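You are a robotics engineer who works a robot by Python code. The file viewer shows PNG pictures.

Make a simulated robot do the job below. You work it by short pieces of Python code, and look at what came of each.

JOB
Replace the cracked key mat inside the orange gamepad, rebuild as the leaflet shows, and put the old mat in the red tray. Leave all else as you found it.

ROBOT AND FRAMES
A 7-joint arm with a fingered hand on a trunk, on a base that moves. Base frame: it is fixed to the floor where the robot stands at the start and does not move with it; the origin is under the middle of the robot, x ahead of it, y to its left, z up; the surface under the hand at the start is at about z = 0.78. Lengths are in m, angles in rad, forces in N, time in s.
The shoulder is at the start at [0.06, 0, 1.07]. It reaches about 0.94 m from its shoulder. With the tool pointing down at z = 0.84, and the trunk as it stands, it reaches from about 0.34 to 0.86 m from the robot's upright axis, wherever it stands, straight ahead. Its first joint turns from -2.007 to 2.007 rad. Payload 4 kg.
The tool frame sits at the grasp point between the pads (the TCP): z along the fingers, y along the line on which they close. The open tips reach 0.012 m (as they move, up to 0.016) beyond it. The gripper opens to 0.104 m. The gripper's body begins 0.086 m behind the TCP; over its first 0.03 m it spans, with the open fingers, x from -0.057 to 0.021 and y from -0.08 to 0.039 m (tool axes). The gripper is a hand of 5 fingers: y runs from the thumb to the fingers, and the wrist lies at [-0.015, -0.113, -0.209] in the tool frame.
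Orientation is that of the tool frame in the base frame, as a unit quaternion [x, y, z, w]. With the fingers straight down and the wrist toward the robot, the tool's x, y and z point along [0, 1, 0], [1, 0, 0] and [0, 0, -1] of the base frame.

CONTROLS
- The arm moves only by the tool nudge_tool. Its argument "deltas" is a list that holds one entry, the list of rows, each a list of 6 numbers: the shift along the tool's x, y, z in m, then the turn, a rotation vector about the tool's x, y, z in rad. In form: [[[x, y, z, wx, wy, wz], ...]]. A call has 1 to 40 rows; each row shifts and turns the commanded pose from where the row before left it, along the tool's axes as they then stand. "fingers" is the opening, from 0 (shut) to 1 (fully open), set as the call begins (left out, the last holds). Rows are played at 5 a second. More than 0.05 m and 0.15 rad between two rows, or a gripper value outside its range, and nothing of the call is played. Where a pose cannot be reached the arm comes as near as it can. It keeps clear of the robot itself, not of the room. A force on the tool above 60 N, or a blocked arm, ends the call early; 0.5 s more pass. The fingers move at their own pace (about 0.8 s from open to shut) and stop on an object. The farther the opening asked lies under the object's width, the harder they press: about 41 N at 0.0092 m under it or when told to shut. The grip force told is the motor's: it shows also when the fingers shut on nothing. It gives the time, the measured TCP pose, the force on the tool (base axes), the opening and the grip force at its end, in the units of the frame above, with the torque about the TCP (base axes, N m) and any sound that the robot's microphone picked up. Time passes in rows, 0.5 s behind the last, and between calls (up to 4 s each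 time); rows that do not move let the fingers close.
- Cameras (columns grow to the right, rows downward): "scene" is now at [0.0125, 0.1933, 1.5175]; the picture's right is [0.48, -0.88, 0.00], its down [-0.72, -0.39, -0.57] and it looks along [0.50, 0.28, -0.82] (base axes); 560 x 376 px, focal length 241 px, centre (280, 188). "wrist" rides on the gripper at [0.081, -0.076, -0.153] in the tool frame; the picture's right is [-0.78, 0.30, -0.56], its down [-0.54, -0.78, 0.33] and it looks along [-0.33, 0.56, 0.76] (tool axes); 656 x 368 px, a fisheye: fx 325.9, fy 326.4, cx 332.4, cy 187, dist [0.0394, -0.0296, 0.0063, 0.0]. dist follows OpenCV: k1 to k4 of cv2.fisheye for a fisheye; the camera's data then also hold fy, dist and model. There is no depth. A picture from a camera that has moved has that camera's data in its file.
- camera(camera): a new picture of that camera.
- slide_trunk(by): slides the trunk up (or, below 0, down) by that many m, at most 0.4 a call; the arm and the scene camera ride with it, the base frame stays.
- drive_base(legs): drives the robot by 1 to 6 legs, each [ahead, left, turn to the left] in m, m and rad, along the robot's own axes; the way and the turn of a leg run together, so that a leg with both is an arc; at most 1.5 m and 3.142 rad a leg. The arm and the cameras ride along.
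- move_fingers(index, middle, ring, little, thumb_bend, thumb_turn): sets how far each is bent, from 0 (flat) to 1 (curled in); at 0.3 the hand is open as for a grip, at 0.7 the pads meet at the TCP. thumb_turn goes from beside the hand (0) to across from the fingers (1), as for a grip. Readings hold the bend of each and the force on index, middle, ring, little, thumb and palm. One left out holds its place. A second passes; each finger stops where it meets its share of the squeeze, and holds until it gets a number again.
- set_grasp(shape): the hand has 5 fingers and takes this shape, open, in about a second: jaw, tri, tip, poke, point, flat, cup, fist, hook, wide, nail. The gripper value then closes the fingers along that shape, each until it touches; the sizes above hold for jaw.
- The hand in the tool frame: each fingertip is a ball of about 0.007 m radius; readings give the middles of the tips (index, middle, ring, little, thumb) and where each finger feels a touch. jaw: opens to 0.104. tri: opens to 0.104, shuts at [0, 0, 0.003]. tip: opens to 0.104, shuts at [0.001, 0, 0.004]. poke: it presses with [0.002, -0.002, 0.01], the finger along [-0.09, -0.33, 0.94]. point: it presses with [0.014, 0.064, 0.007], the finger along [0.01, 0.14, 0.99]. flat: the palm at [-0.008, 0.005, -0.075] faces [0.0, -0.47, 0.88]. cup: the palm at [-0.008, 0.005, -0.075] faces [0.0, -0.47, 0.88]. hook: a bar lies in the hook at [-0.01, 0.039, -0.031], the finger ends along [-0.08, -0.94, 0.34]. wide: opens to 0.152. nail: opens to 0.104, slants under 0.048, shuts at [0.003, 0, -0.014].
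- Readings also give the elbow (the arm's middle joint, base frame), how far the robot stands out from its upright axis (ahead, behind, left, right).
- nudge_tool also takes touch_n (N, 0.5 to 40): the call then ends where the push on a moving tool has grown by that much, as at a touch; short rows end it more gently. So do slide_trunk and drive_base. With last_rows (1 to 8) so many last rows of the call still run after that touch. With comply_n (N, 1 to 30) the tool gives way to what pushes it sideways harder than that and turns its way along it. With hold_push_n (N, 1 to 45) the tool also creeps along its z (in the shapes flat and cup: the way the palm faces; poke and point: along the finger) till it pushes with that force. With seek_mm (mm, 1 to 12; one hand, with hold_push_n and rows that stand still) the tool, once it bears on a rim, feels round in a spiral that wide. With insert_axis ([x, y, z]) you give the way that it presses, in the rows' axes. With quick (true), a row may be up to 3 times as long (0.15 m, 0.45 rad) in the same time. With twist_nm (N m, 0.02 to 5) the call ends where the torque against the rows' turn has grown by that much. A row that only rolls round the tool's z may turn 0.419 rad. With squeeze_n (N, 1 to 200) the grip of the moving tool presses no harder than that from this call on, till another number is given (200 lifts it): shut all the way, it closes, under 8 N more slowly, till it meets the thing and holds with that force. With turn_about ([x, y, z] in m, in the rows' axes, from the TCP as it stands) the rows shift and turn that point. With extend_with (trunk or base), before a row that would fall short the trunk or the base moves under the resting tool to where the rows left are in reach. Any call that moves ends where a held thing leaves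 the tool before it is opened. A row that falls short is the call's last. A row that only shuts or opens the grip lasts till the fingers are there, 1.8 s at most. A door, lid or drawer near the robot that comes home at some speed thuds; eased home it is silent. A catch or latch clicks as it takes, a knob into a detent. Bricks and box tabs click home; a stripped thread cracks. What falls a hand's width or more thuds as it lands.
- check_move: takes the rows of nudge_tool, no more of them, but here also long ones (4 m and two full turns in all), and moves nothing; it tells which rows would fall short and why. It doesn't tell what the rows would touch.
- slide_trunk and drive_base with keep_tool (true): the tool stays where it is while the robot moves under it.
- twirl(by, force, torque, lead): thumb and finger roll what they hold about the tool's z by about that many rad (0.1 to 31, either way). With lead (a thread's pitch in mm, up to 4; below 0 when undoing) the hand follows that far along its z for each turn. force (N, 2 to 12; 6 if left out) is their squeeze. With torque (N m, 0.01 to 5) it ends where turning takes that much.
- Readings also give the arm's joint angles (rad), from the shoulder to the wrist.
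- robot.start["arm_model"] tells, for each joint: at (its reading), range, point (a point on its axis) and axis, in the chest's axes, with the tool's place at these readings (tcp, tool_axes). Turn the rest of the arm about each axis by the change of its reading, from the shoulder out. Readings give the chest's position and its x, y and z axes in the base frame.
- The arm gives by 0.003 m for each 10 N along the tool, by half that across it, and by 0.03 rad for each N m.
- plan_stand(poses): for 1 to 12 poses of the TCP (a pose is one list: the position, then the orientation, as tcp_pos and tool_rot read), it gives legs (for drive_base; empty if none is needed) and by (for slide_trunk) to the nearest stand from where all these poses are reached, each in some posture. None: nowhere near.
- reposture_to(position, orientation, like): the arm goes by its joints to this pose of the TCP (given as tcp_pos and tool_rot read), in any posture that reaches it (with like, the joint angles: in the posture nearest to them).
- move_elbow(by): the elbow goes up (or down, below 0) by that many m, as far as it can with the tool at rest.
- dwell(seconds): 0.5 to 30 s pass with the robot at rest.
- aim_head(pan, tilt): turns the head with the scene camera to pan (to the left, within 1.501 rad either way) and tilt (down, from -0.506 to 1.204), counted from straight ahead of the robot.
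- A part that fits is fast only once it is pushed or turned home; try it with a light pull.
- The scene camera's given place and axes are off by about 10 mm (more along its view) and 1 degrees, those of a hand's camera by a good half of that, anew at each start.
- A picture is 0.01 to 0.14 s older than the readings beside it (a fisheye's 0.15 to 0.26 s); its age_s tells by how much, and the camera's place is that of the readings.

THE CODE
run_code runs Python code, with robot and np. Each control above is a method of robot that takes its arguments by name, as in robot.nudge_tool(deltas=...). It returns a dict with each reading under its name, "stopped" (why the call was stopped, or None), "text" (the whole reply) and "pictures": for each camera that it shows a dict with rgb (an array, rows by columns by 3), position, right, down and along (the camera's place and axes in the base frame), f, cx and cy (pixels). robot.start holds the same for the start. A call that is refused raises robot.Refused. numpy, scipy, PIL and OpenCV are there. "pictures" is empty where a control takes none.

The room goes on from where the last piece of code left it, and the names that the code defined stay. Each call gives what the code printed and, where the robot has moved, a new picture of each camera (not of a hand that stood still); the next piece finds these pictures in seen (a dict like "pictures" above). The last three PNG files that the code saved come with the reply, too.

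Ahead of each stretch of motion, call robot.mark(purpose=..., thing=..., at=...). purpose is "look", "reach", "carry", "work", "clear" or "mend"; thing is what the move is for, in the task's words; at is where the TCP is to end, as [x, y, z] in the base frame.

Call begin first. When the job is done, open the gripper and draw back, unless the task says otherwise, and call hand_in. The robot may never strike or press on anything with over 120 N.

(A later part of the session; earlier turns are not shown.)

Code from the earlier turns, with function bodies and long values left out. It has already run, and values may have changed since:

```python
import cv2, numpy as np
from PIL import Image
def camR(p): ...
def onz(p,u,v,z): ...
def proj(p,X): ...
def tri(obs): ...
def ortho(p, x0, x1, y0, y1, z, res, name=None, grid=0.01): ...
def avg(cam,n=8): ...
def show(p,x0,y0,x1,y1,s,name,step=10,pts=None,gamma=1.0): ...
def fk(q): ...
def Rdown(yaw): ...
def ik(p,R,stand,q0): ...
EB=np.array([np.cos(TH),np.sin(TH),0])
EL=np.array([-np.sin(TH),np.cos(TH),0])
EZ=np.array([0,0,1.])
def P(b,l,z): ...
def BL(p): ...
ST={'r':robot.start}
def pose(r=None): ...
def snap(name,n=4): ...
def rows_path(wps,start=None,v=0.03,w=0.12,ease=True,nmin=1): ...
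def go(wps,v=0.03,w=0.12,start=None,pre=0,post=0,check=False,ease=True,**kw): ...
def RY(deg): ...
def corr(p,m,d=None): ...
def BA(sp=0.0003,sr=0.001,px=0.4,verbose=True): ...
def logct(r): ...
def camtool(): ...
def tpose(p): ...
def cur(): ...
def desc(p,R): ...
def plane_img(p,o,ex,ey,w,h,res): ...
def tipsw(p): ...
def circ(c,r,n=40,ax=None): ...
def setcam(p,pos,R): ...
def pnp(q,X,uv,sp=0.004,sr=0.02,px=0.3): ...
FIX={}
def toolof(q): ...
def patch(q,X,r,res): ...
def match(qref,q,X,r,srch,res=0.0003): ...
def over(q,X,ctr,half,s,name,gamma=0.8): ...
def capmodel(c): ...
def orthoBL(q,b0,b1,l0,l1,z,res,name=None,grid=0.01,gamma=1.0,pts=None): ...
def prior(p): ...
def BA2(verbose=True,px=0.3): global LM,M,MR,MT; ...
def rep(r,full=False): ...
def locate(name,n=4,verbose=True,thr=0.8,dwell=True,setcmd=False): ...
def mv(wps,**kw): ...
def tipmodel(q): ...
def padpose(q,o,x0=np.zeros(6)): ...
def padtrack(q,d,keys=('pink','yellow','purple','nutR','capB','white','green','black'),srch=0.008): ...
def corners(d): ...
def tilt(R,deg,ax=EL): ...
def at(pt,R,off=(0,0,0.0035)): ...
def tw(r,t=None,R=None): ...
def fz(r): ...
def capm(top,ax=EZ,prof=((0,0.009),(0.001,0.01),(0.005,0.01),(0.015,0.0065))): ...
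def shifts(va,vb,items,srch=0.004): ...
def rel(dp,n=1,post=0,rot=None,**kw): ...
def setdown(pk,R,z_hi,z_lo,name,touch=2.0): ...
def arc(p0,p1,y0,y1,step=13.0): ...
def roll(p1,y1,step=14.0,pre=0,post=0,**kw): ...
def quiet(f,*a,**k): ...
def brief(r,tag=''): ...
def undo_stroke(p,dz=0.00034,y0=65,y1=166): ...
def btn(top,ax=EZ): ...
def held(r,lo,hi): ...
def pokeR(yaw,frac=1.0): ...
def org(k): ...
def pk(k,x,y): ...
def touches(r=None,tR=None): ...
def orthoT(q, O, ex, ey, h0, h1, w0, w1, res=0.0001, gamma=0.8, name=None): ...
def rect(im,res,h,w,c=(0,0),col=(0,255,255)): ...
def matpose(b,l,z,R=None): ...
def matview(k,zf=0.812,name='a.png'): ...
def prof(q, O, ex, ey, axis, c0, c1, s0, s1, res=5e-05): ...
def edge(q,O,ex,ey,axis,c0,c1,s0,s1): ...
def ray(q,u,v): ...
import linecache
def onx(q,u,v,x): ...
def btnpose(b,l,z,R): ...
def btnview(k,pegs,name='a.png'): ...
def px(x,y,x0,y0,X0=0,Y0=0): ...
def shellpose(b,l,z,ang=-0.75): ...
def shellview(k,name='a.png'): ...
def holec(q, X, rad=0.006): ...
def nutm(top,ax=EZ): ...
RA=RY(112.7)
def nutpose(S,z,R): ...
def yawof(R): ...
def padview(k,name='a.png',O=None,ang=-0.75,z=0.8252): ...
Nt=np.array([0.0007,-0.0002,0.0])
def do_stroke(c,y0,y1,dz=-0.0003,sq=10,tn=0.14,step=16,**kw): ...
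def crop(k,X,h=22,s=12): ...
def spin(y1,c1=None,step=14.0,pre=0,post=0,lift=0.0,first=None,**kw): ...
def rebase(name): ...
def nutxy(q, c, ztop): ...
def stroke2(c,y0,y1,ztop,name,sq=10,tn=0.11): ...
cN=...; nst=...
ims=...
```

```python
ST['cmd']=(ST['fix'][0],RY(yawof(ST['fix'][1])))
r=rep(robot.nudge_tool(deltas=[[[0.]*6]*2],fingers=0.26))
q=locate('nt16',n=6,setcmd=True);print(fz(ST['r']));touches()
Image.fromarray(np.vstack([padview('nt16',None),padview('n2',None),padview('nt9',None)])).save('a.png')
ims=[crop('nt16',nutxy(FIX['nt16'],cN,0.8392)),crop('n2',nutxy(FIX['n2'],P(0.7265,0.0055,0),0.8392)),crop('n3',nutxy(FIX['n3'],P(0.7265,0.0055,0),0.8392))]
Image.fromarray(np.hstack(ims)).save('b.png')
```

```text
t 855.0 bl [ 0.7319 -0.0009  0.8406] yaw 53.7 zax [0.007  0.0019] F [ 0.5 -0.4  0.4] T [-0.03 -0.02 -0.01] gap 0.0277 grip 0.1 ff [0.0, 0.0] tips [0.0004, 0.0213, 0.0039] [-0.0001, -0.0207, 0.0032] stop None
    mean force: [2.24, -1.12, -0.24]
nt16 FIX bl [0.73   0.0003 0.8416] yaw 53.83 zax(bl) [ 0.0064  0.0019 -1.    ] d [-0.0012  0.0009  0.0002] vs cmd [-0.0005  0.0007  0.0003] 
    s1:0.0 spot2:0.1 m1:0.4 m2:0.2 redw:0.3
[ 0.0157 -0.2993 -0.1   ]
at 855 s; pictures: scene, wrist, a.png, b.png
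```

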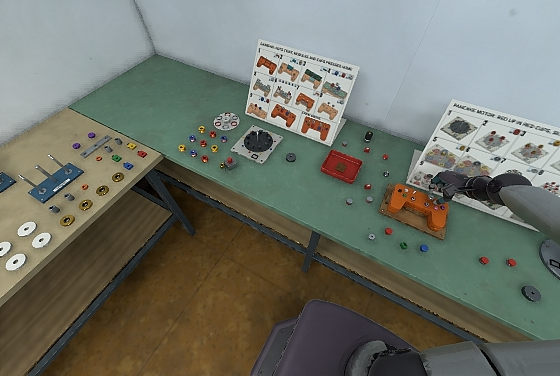

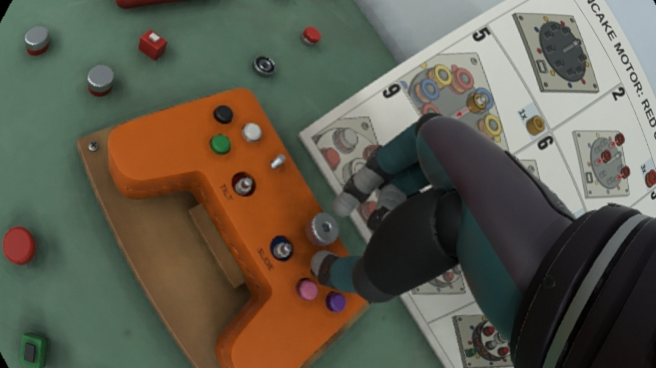

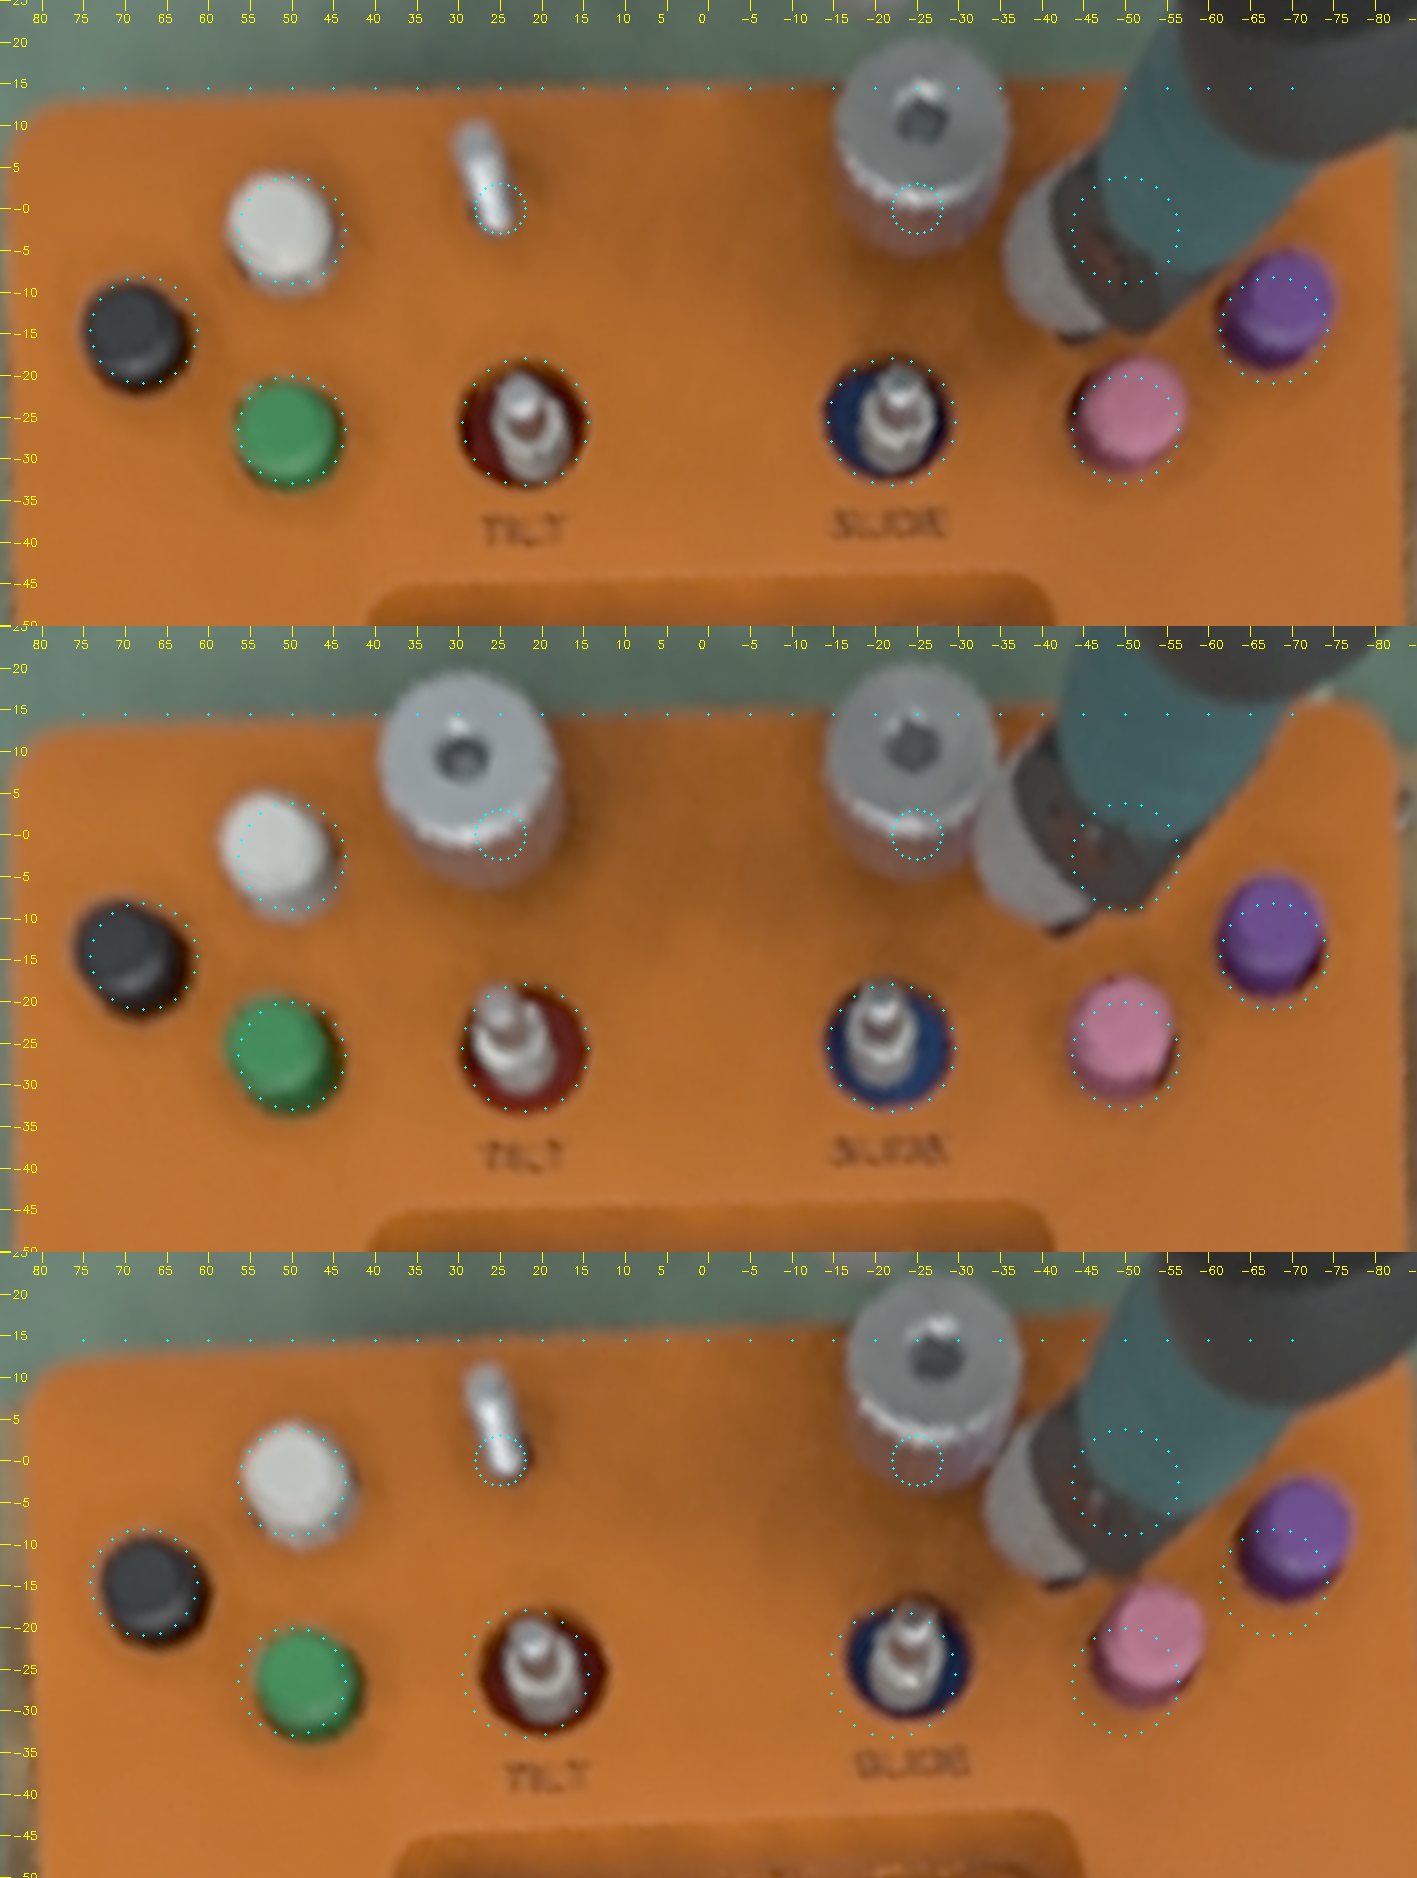

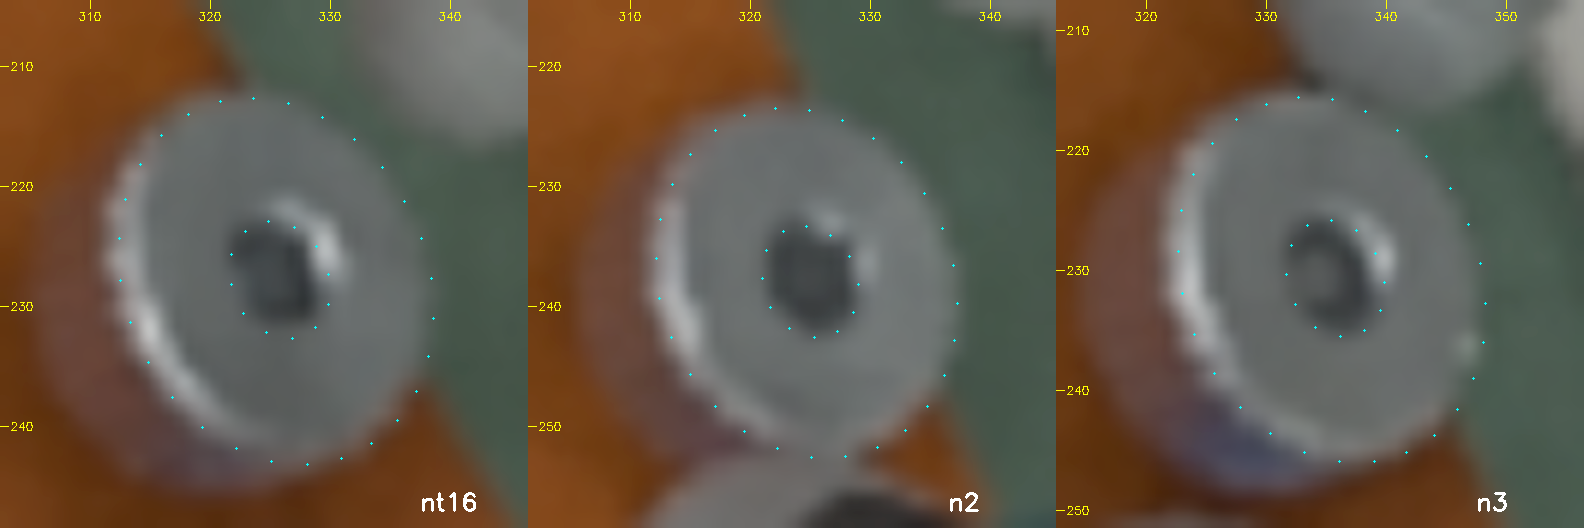

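```python
n=nutxy(FIX['nt16'],cN,0.8392);print(BL(n))
cL=np.array([n[0],n[1],0.8380])+0.0002*EB
ST['cmd']=(ST['fix'][0],RY(yawof(ST['fix'][1])))
R2=RY(71)
r=mv([(cL+0.0035*EZ-RY(64)@Nt,RY(64)),(cL-R2@Nt,R2)],v=0.004,w=0.1)
q=rebase('nt17');n=nutxy(q,cN,0.8392);print('hand',BL(ST['fix'][0]+ST['fix'][1]@Nt),'nut',BL(n),fz(ST['r']));touches()
cL=np.array([n[0],n[1],0.8380])
r=spin(46,cL,first=cL,step=3.5,post=2,fingers=0.0,squeeze_n=14,twist_nm=0.10)
T=[robot.dwell(seconds=0.5)['wrist_torque'][2] for i in range(2)]
q=locate('nt18',setcmd=True);touches();print(T,ST['r']['wrist_torque'],fz(ST['r']))
Image.fromarray(np.vstack([padview('nt17',None),padview('nt18',None)])).save('a.png')
```

```text
[0.7266 0.006  0.8392]
t 856.8 bl [0.7256 0.0094 0.8378] yaw 71.0 zax [-0.004   0.0049] F [ 0.2 -0.2  2. ] T [0.01 0.01 0.02] gap 0.0276 grip 0.1 ff [1.7, 0.1] tips [0.0004, 0.0213, 0.0039] [-0.0001, -0.0207, 0.0032] stop None
    touch: [[0.0038, 0.0227, 0.0117], -, -, -, -]
hand [0.7237 0.0101 0.8382] nut [0.7265 0.0062 0.8392] [0.7309 0.0628 1.78  ]
  touch ('0.0032', '0.0227', '0.0127') [0.737  0.0289 0.8256]
t 860.2 bl [0.7291 0.0061 0.8378] yaw 46.3 zax [-0.0014  0.0042] F [ 1.1 -1.4  0.8] T [ 0.01 -0.03 -0.06] gap 0.0096 grip 14.2 ff [11.5, 12.4] tips [0.0039, 0.008, 0.0028] [-0.0019, -0.0122, 0.0011] stop None
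    mean force: [1.09, -0.91, 1.57]
    touch: [[0.0031, 0.0072, 0.0042], -, -, -, [-0.0011, -0.0101, 0.0017]]
nt18 FIX bl [0.7265 0.0136 0.8389] yaw 46.58 zax(bl) [-0.002   0.0092 -1.    ] d [-0.0004  0.001  -0.0005] vs cmd [-0.0005  0.008   0.0009] 
    s1:0.1 m1:0.3 redw:0.4
  touch ('0.0018', '-0.0013', '0.0004') [0.7246 0.0147 0.8385]
[0.03, -0.04] [0.03, 0.04, -0.03] [-2.4    10.9764  1.98  ]
at 862 s; pictures: scene, wrist, a.png
```

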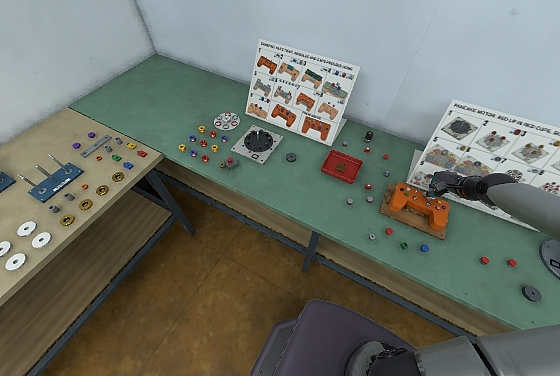

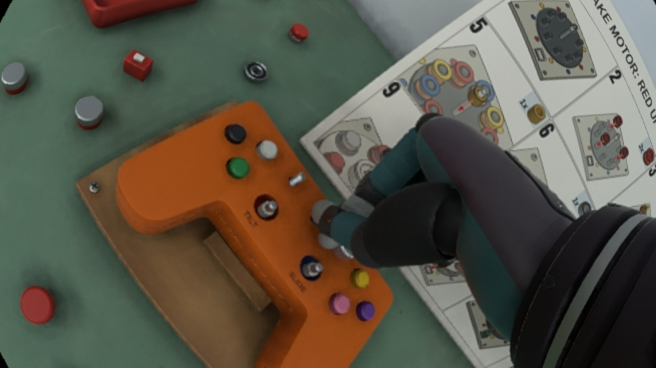

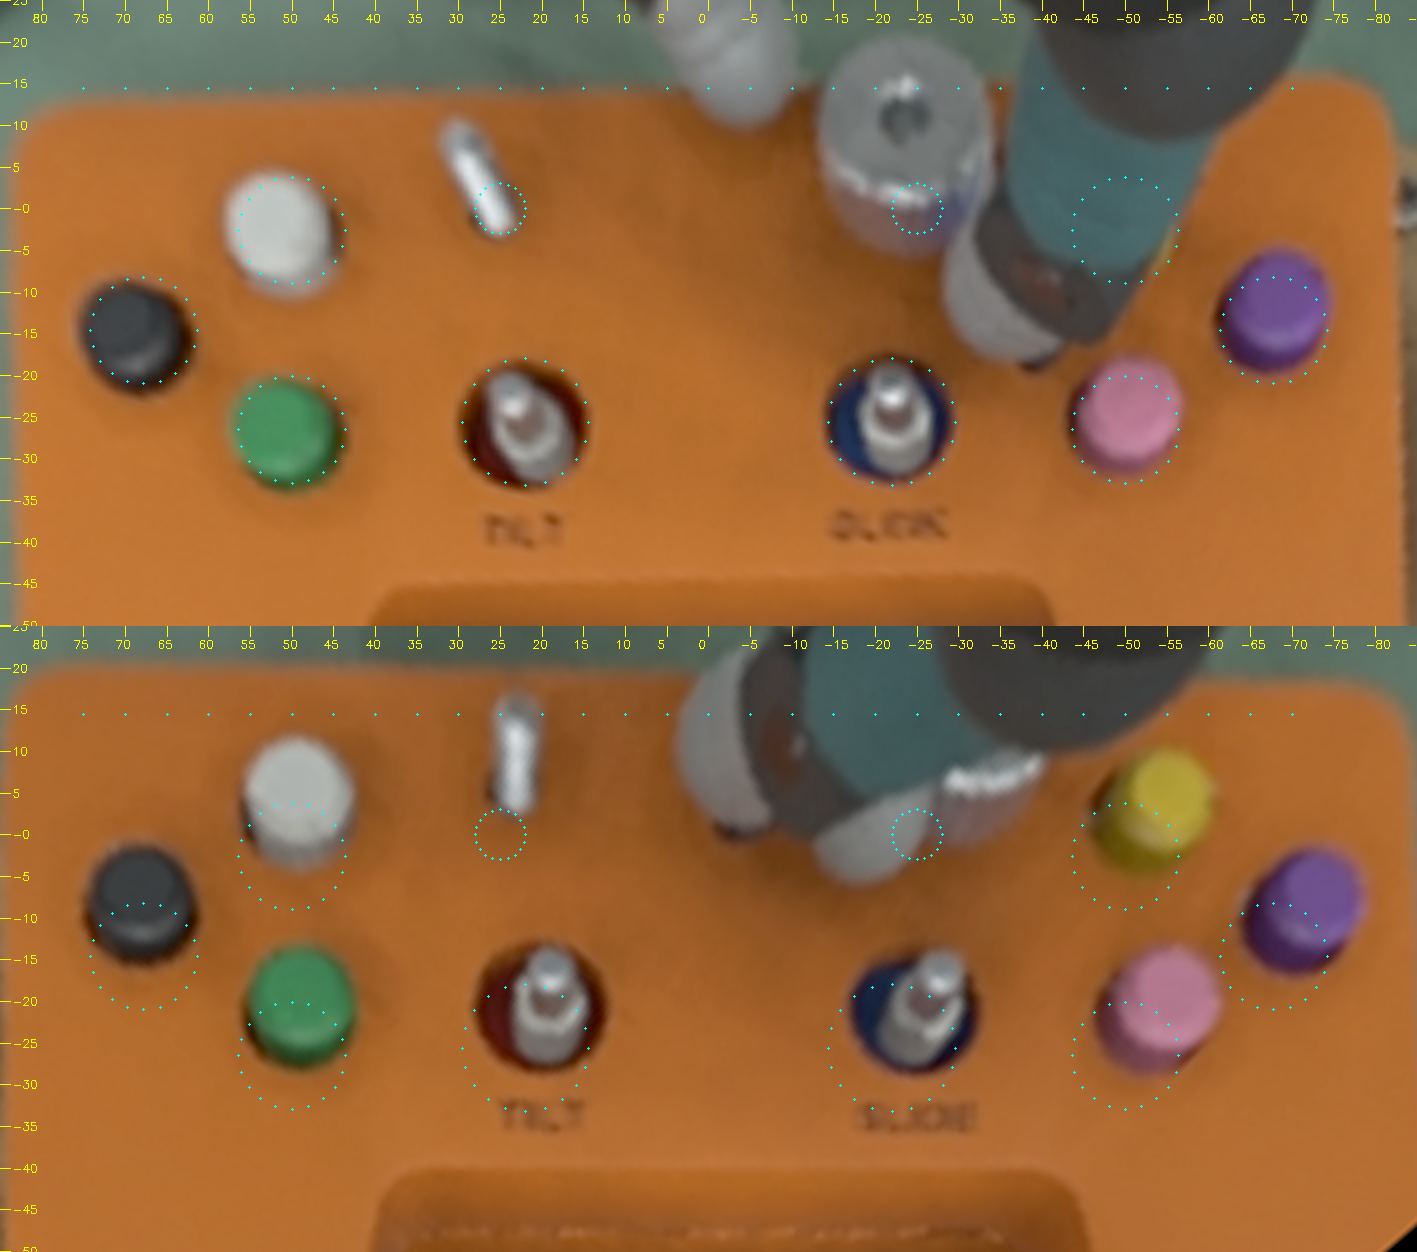

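```python
robot.mark(purpose='mend',thing='right nut',at=[float(x) for x in ST['cmd'][0]+0.004*EL])
r=rel(0.013*EL-0.002*EB,n=9,post=2)
q=locate('nt19',setcmd=True);touches();print(ST['r']['wrist_torque'],fz(ST['r']));tw(ST['r'],*ST['fix'])
Image.fromarray(np.vstack([padview('nt19',None),padview('nt17',None)])).save('a.png')
```

```text
t 862.9 bl [0.7268 0.0134 0.8378] yaw 46.7 zax [-0.0072  0.0127] F [-1.4  3.  -2.5] T [ 0.03 -0.    0.01] gap 0.0 grip 14.4 ff [0.0, 0.0] tips [0.0027, -0.0061, 0.0009] [0.0119, 0.006, -0.0003] stop stopped in row 1: the held thing left the tool; the commanded pose is now the measured one
    stopped in row 1: the held thing left the tool; the commanded pose is now the measured one
nt19 FIX bl [0.7251 0.0151 0.8372] yaw 46.78 zax(bl) [-0.0065  0.0138 -0.9999] d [-0.0008  0.0012 -0.0003] vs cmd [ 0.0006 -0.0116 -0.0016] 
    s1:0.2 m1:0.4 m2:0.2 redw:0.2
  touch ('0.0015', '0.0001', '-0.0033') [0.7246 0.0164 0.8406]
[0.02, 0.02, -0.01] [-1.6985  3.8431 -0.45  ]
bend [0.73, 0.98, 1.0, 1.0, 0.71, 0.97] ff [7.3, 0.1, 0.1, 0.1, 0.0, 0.0] F [-3.2, 3.3, -0.6]
[[ 0.7181  0.0152  0.8368]
 [ 0.7269  0.005   0.8921]
 [ 0.731  -0.011   0.8999]
 [ 0.735  -0.0212  0.9048]
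 [ 0.7257  0.0284  0.8377]]
at 864 s; pictures: scene, wrist, a.png
```

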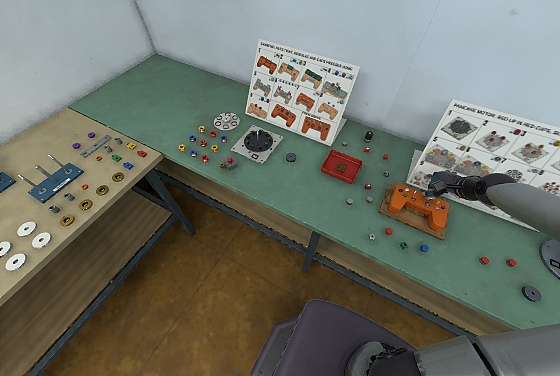

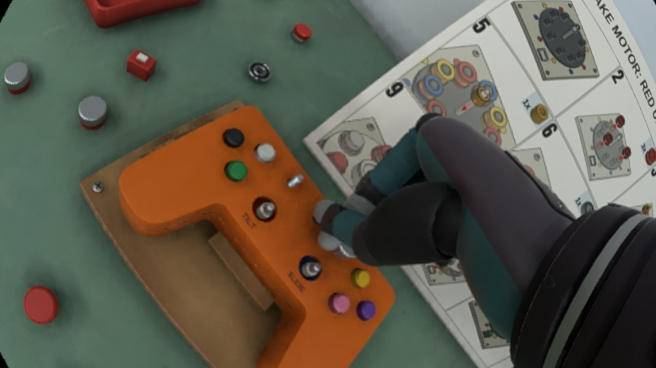

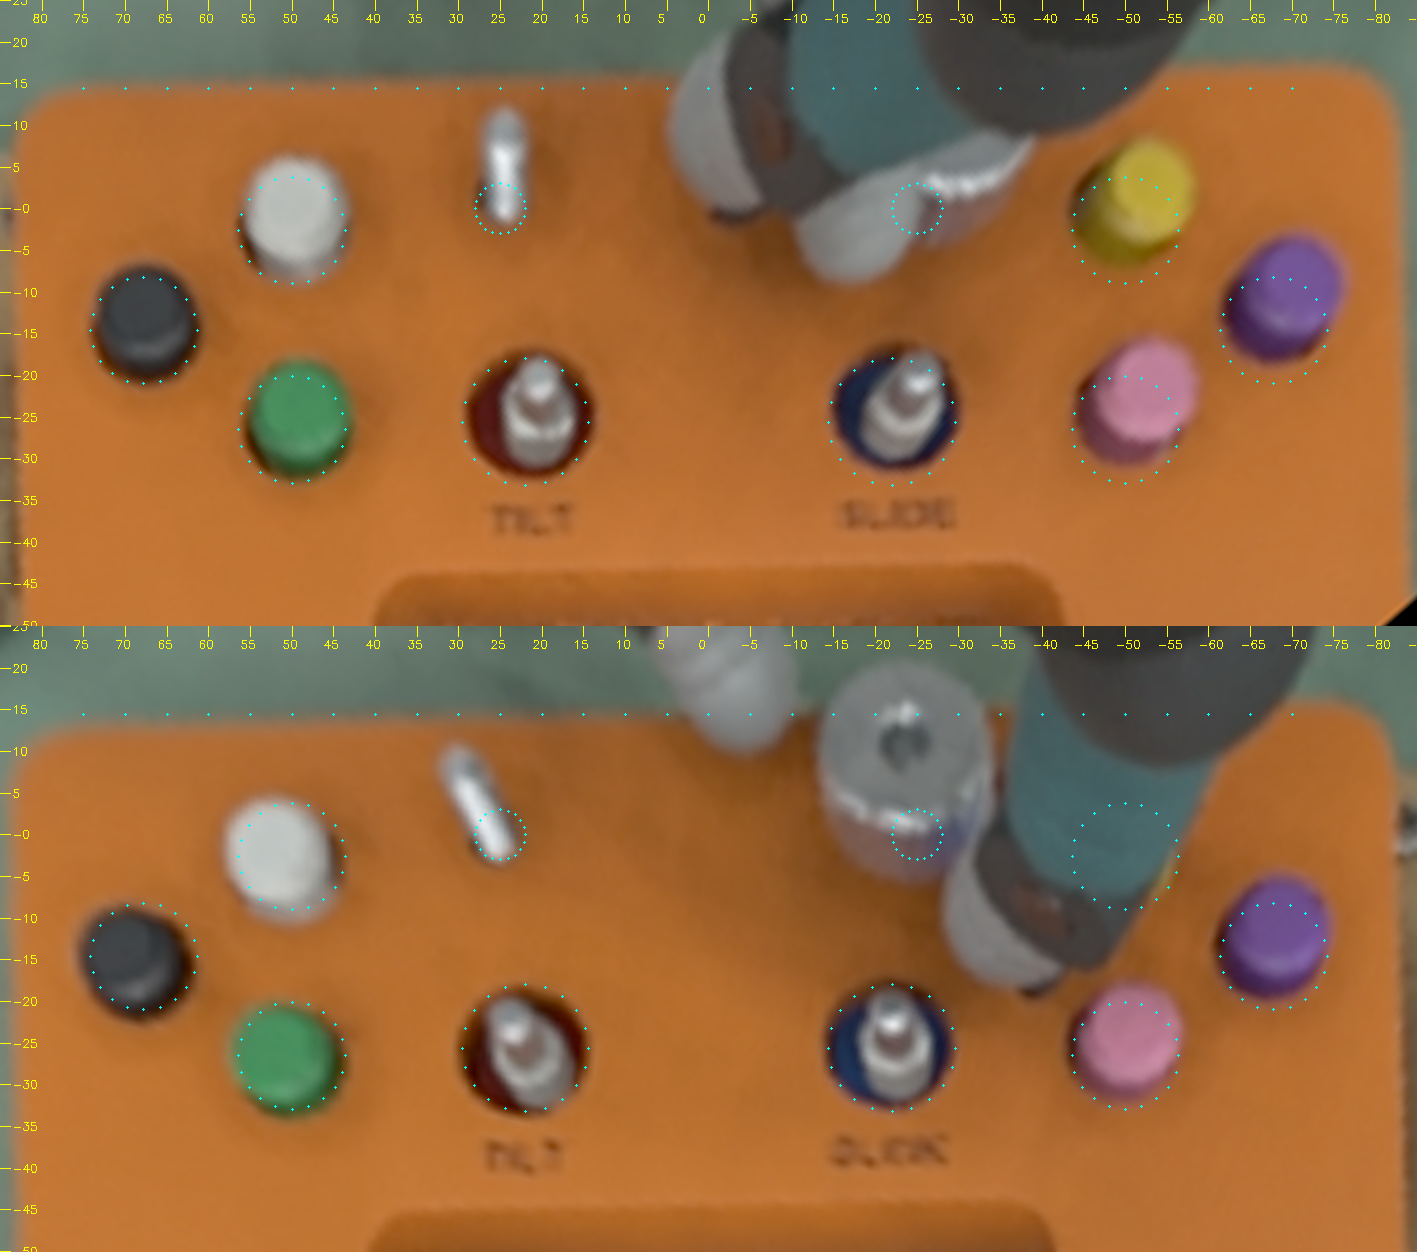

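```python
t,R=ST['cmd']
r=mv([(t+0.005*EL,R),(t+0.006*EL+0.017*EZ,R)],v=0.003)
q=locate('nt20',setcmd=True);touches();print(ST['r']['wrist_torque'],fz(ST['r']));tw(ST['r'],*ST['fix'])
Image.fromarray(np.vstack([padview('nt20',None),padview('nt17',None)])).save('a.png')
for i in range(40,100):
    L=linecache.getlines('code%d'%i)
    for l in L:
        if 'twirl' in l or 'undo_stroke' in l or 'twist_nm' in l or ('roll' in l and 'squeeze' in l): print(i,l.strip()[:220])
```

```text
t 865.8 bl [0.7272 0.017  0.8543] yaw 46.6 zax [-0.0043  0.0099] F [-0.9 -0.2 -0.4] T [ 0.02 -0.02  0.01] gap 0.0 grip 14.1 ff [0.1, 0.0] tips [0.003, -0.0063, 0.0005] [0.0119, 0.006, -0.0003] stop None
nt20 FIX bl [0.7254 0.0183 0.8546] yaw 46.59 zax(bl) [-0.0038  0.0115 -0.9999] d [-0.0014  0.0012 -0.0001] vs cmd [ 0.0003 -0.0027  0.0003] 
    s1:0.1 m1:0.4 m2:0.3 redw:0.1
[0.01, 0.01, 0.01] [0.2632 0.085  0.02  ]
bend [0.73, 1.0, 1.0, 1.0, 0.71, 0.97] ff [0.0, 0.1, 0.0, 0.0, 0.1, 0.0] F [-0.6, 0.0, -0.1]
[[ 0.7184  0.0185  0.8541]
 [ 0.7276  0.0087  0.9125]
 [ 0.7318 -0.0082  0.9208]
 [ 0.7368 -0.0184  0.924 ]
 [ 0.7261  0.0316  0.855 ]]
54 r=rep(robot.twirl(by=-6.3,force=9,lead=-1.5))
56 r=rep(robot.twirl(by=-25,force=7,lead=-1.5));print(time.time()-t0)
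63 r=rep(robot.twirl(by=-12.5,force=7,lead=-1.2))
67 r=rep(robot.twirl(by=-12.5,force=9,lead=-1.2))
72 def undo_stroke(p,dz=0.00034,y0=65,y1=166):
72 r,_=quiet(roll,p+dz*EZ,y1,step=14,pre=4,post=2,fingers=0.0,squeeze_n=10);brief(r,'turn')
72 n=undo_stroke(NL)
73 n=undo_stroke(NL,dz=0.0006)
at 866 s; pictures: scene, wrist, a.png
```

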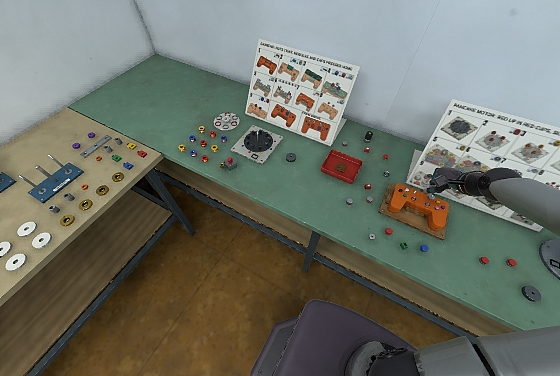

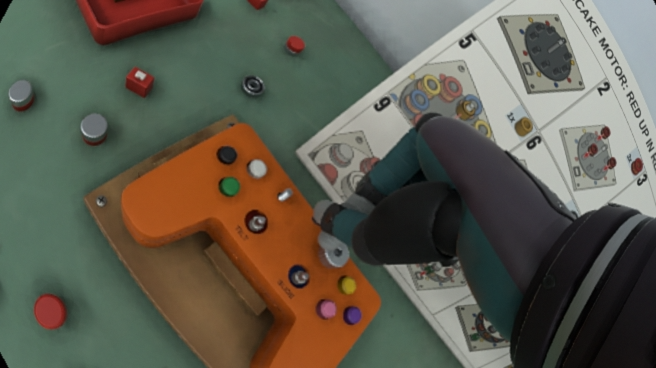

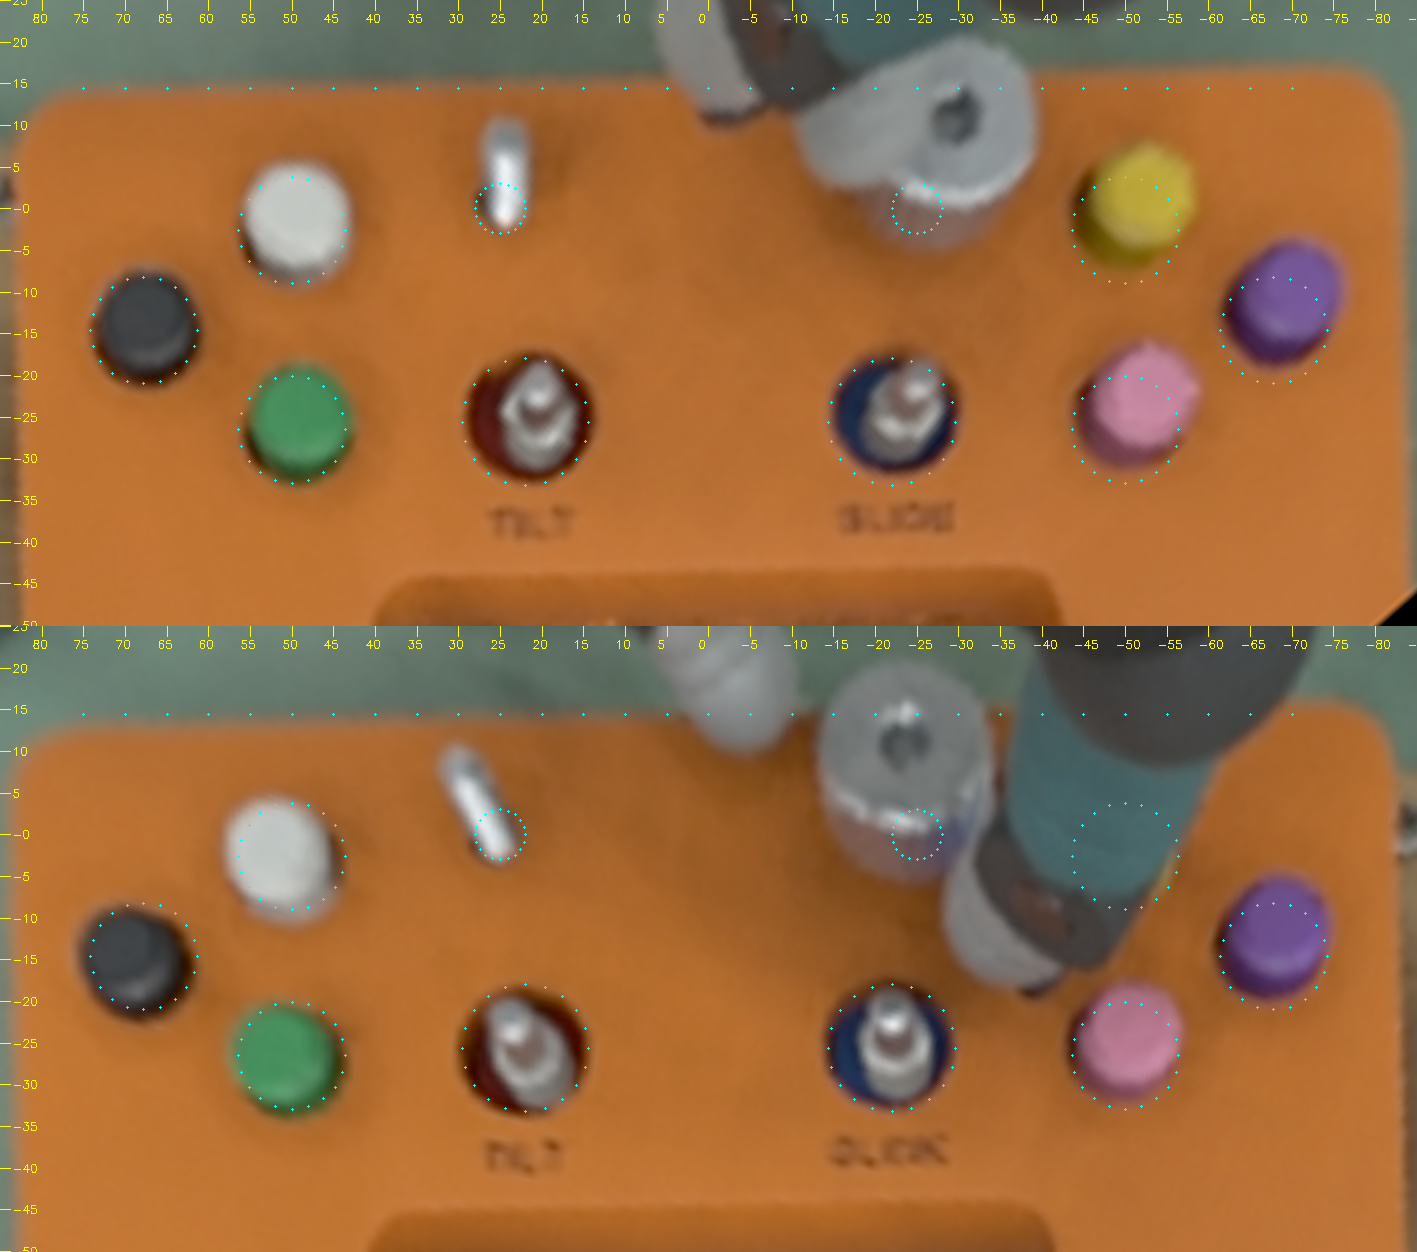

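```python
t,R=ST['cmd']
NT2=P(0.5242,0.1262,0.7935);pn=NT2+0.0003*EZ-RA@np.array([0.0007,-0.0002,0])
robot.mark(purpose='reach',thing='left nut',at=[float(x) for x in pn])
r=mv([(P(0.70,0.035,0.864),RY(54)),(P(0.56,0.112,0.84),RY(106)),(pn+0.022*EZ,RA),(pn+0.009*EZ,RA),(pn,RA)],v=0.025,w=0.14,fingers=0.26,squeeze_n=10)
q=locate('nl1',setcmd=True);print(fz(ST['r']));tw(ST['r'],*ST['fix']);t,R=ST['fix']
n=nutxy(q,NT2,0.7935);print(BL(n),R.T@(n-t))
over(q,tipmodel(q)+nutm(n),NT2,45,9,'a.png',0.8)
```

```text
t 869.4 bl [0.5254 0.1263 0.7957] yaw 112.6 zax [-0.0004 -0.002 ] F [-0.  -0.5  0. ] T [-0.02 -0.   -0.02] gap 0.0268 grip 0.1 ff [0.1, 0.1] tips [0.0001, 0.0207, 0.0043] [-0.0004, -0.0217, 0.0035] stop None
nl1 FIX bl [0.5253 0.1252 0.7951] yaw 112.57 zax(bl) [-0.0011 -0.0041 -1.    ] d [ 0.     -0.0007 -0.0003] vs cmd [ 0.0004 -0.0012  0.0013] 
    s1:0.1
[0.1448 0.1129 0.14  ]
bend [0.59, 0.93, 0.95, 0.96, 0.6, 1.0] ff [0.0, 0.1, 0.0, 0.0, 0.0, 0.1] F [0.0, -0.9, 0.6]
[[0.5253 0.1459 0.7908]
 [0.5342 0.1211 0.8424]
 [0.5503 0.1188 0.8503]
 [0.5613 0.1178 0.8568]
 [0.5257 0.1035 0.7917]]
[0.5235 0.1264 0.7935] [0.0019 0.0011 0.0016]
at 870 s; pictures: scene, wrist, a.png
```

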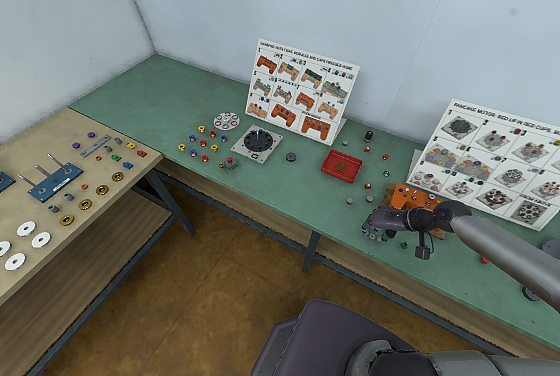

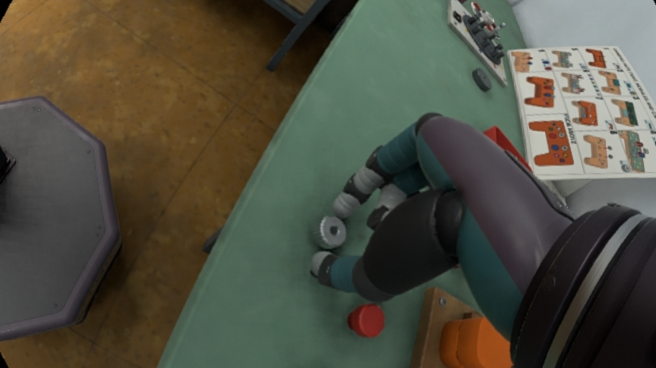

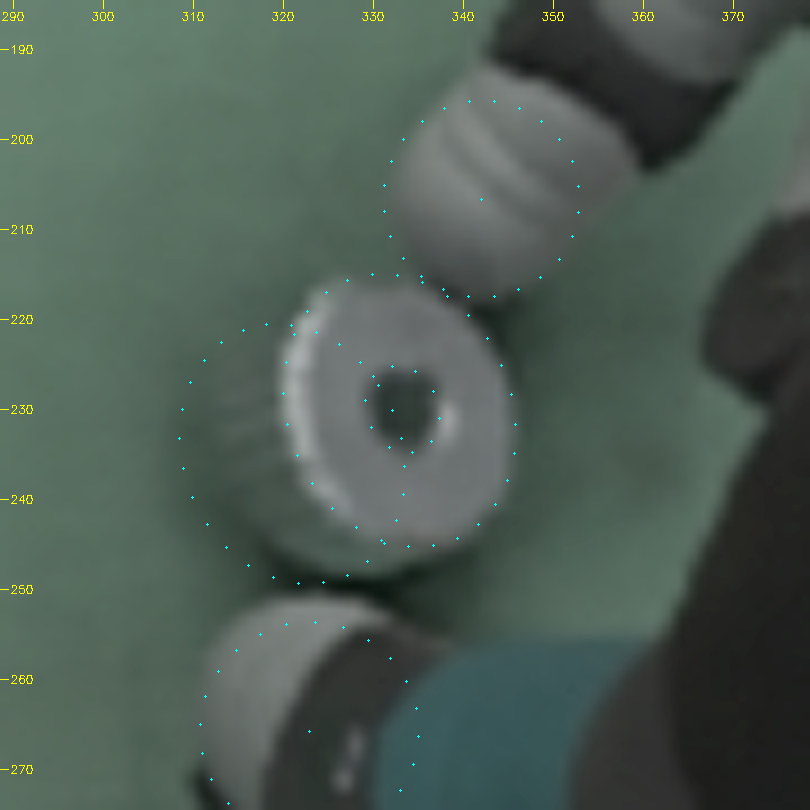

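```python
R=ST['cmd'][1]
r=rel(R@np.array([0.0013,0.0012,0.0013]),n=1,post=3,fingers=0.0,squeeze_n=10)
q=locate('nl2',setcmd=True);touches();t,R=ST['fix']
assert held(ST['r'],0.015,0.023)
n=nutxy(q,NT2,0.7935);Nt=R.T@(n-t);Na=R.T@EZ;print(Nt)
over(q,tipmodel(q)+nutm(n),NT2,45,9,'c.png',0.8)
SL=P(0.7274,0.0552,0.8364)
R1=RY(164);w=(SL+(0.0135+0.016)*EZ-R1@Nt,R1)
robot.mark(purpose='carry',thing='left nut',at=[float(x) for x in SL+0.007*EZ])
r=mv([(t+0.015*EZ,R),(P(0.56,0.113,0.85),RY(120)),(w[0]+0.008*EZ-0.03*EB+0.008*EL,RY(158)),w],v=0.025,w=0.14)
q=locate('nl3',setcmd=True);touches();t,R=ST['fix'];print(BL(t+R@Nt))
over(q,nutm(t+R@Nt,R@Na)+[circ(SL,0.0022,10,EZ),circ(SL-0.0112*EZ,0.003,10,EZ)],SL+0.01*EZ,55,8,'a.png',0.8)
padview('nl3','b.png')
```

```text
t 871.2 bl [0.5248 0.1273 0.7937] yaw 112.6 zax [-0.0008 -0.0039] F [-0.   0.2  1.1] T [0.02 0.   0.  ] gap 0.015 grip 9.7 ff [8.6, 8.6] tips [0.0007, 0.0132, 0.0038] [0.0001, -0.0139, 0.003] stop None
    mean force: [-0.1, -0.25, 0.08]
    touch: [[0.0013, 0.0094, 0.0031], -, -, -, [0.0003, -0.0083, 0.0032]]
nl2 FIX bl [0.525  0.1268 0.793 ] yaw 112.59 zax(bl) [-0.0008 -0.0038 -1.    ] d [-0.     -0.0007 -0.0003] vs cmd [ 0.0009  0.0004 -0.0009] 
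    s1:0.1
  touch ('0.0006', '0.0088', '0.0041') [0.5244 0.1356 0.7888]
  touch ('0.0008', '-0.0087', '0.0038') [0.5242 0.1181 0.7892]
[ 0.0012  0.0006 -0.0005]
t 874.7 bl [0.729  0.0557 0.8647] yaw 164.0 zax [-0.001   0.0039] F [0.  0.3 0.1] T [ 0.01 -0.    0.  ] gap 0.015 grip 10.2 ff [8.1, 8.2] tips [0.0007, 0.0132, 0.0038] [0.0001, -0.0139, 0.003] stop None
    touch: [[0.0007, 0.009, 0.0043], -, -, -, [0.0011, -0.0085, 0.0028]]
nl3 FIX bl [0.7285 0.0564 0.866 ] yaw 163.92 zax(bl) [ 0.0005  0.0012 -1.    ] d [0.0001 0.     0.0004] vs cmd [-0.0001  0.0006  0.0006] 
    spot1:0.2 spot2:0.2 gchip:0.1
  touch ('0.0018', '0.009', '0.0035') [0.7204 0.0606 0.8625]
  touch ('0.0009', '-0.0094', '0.0033') [0.7353 0.0498 0.8626]
[0.7273 0.0558 0.8665]
at 875 s; pictures: scene, wrist, c.png, a.png, b.png
```

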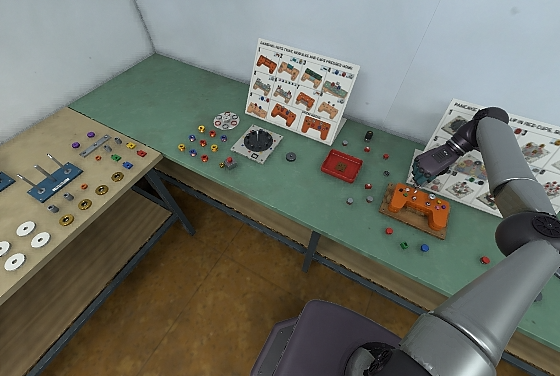

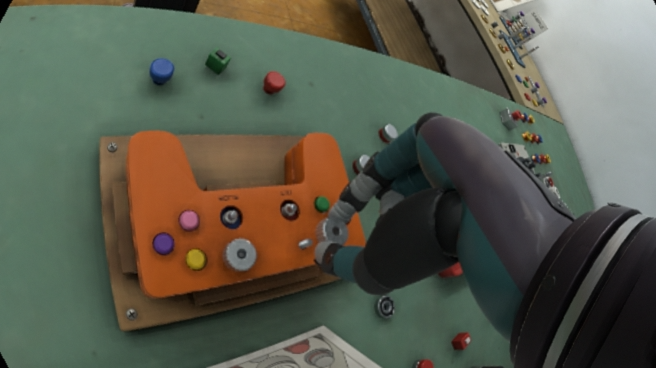

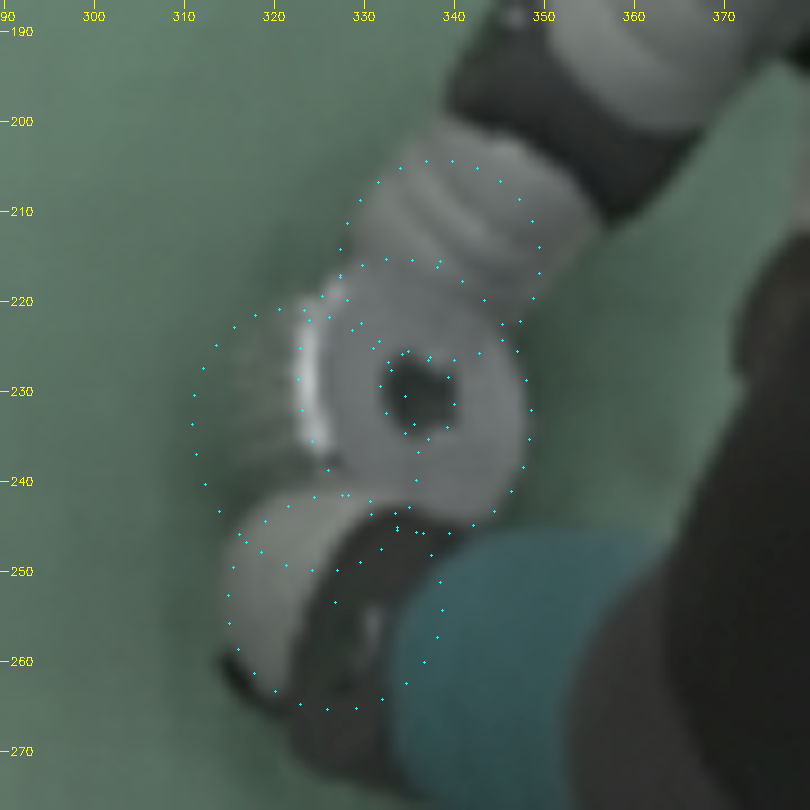

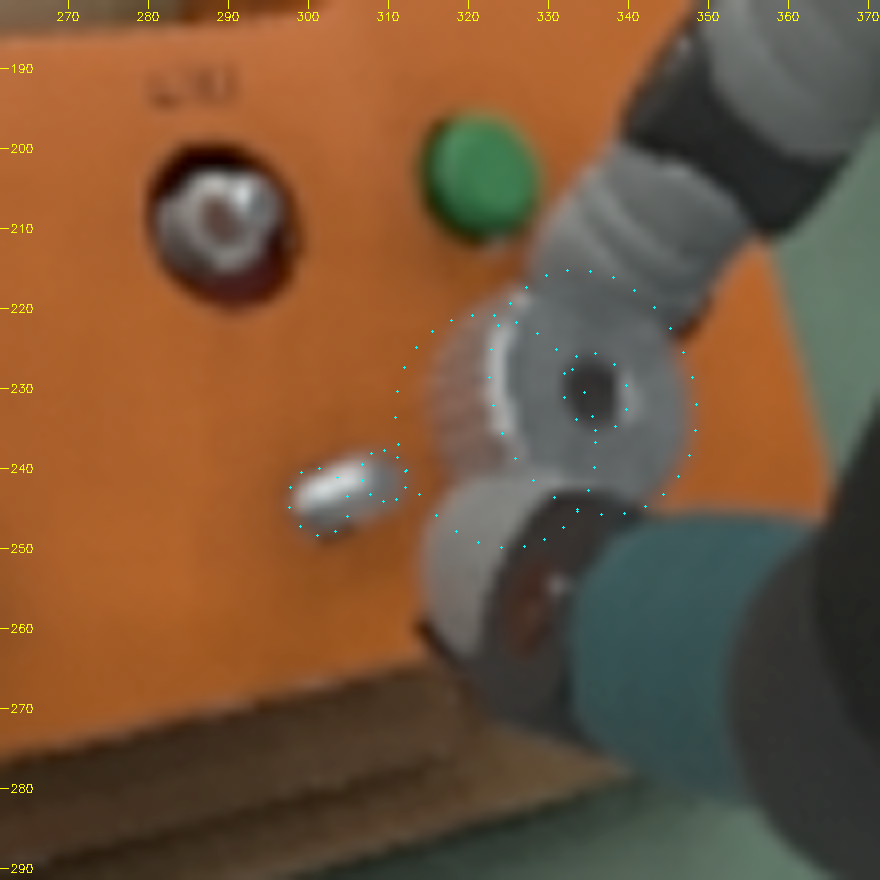

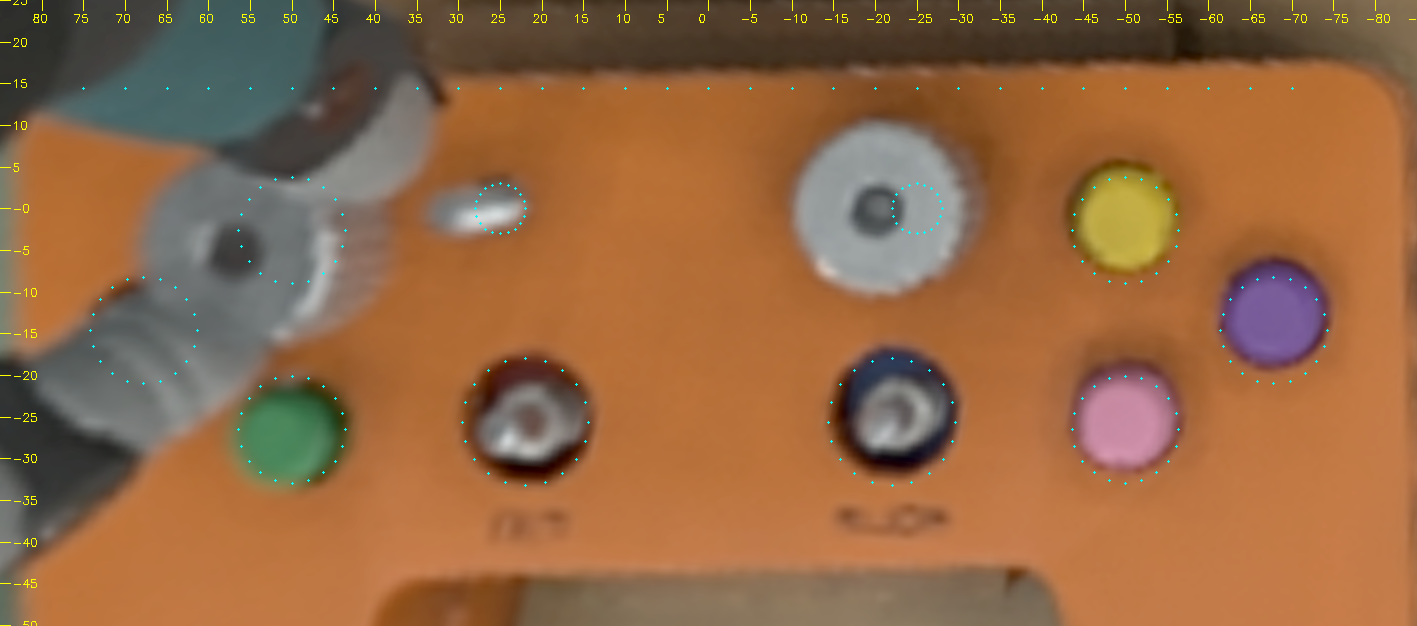

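```python
SL=P(0.7276,0.0551,0.8364);Nt=np.array([0.0013,0.0005,-0.0003])
R1=ST['cmd'][1];ST['cmd']=ST['fix'];R1=ST['cmd'][1]
r=mv([nutpose(SL,0.856,R1),nutpose(SL,0.8525,R1)],v=0.005)
q=locate('nl4',setcmd=True);t,R=ST['fix'];print('nut',BL(t+R@Nt))
over(q,nutm(t+R@Nt,R@Na)+[circ(SL,0.0022,10,EZ),circ(SL-0.0112*EZ,0.003,10,EZ)],SL+0.01*EZ,45,9,'a.png',0.8)
```

```text
t 876.5 bl [0.7298 0.0541 0.8525] yaw 163.9 zax [-0.0024  0.0014] F [ 0.1 -0.5  0.3] T [ 0.02 -0.01  0.01] gap 0.0151 grip 10.1 ff [8.1, 8.0] tips [0.0007, 0.0132, 0.0038] [0.0022, -0.0147, 0.0036] stop None
    touch: [[-0.0003, 0.0093, 0.0036], -, -, -, [0.002, -0.0096, 0.0037]]
nl4 FIX bl [0.7299 0.055  0.8523] yaw 163.91 zax(bl) [-0.0011  0.0012 -1.    ] d [0.     0.0003 0.0008] vs cmd [ 0.0011 -0.0008  0.0001] 
    spot1:0.2 spot2:0.0 gchip:0.1
nut [0.7287 0.0543 0.8526]
at 877 s; pictures: scene, wrist, a.png
```

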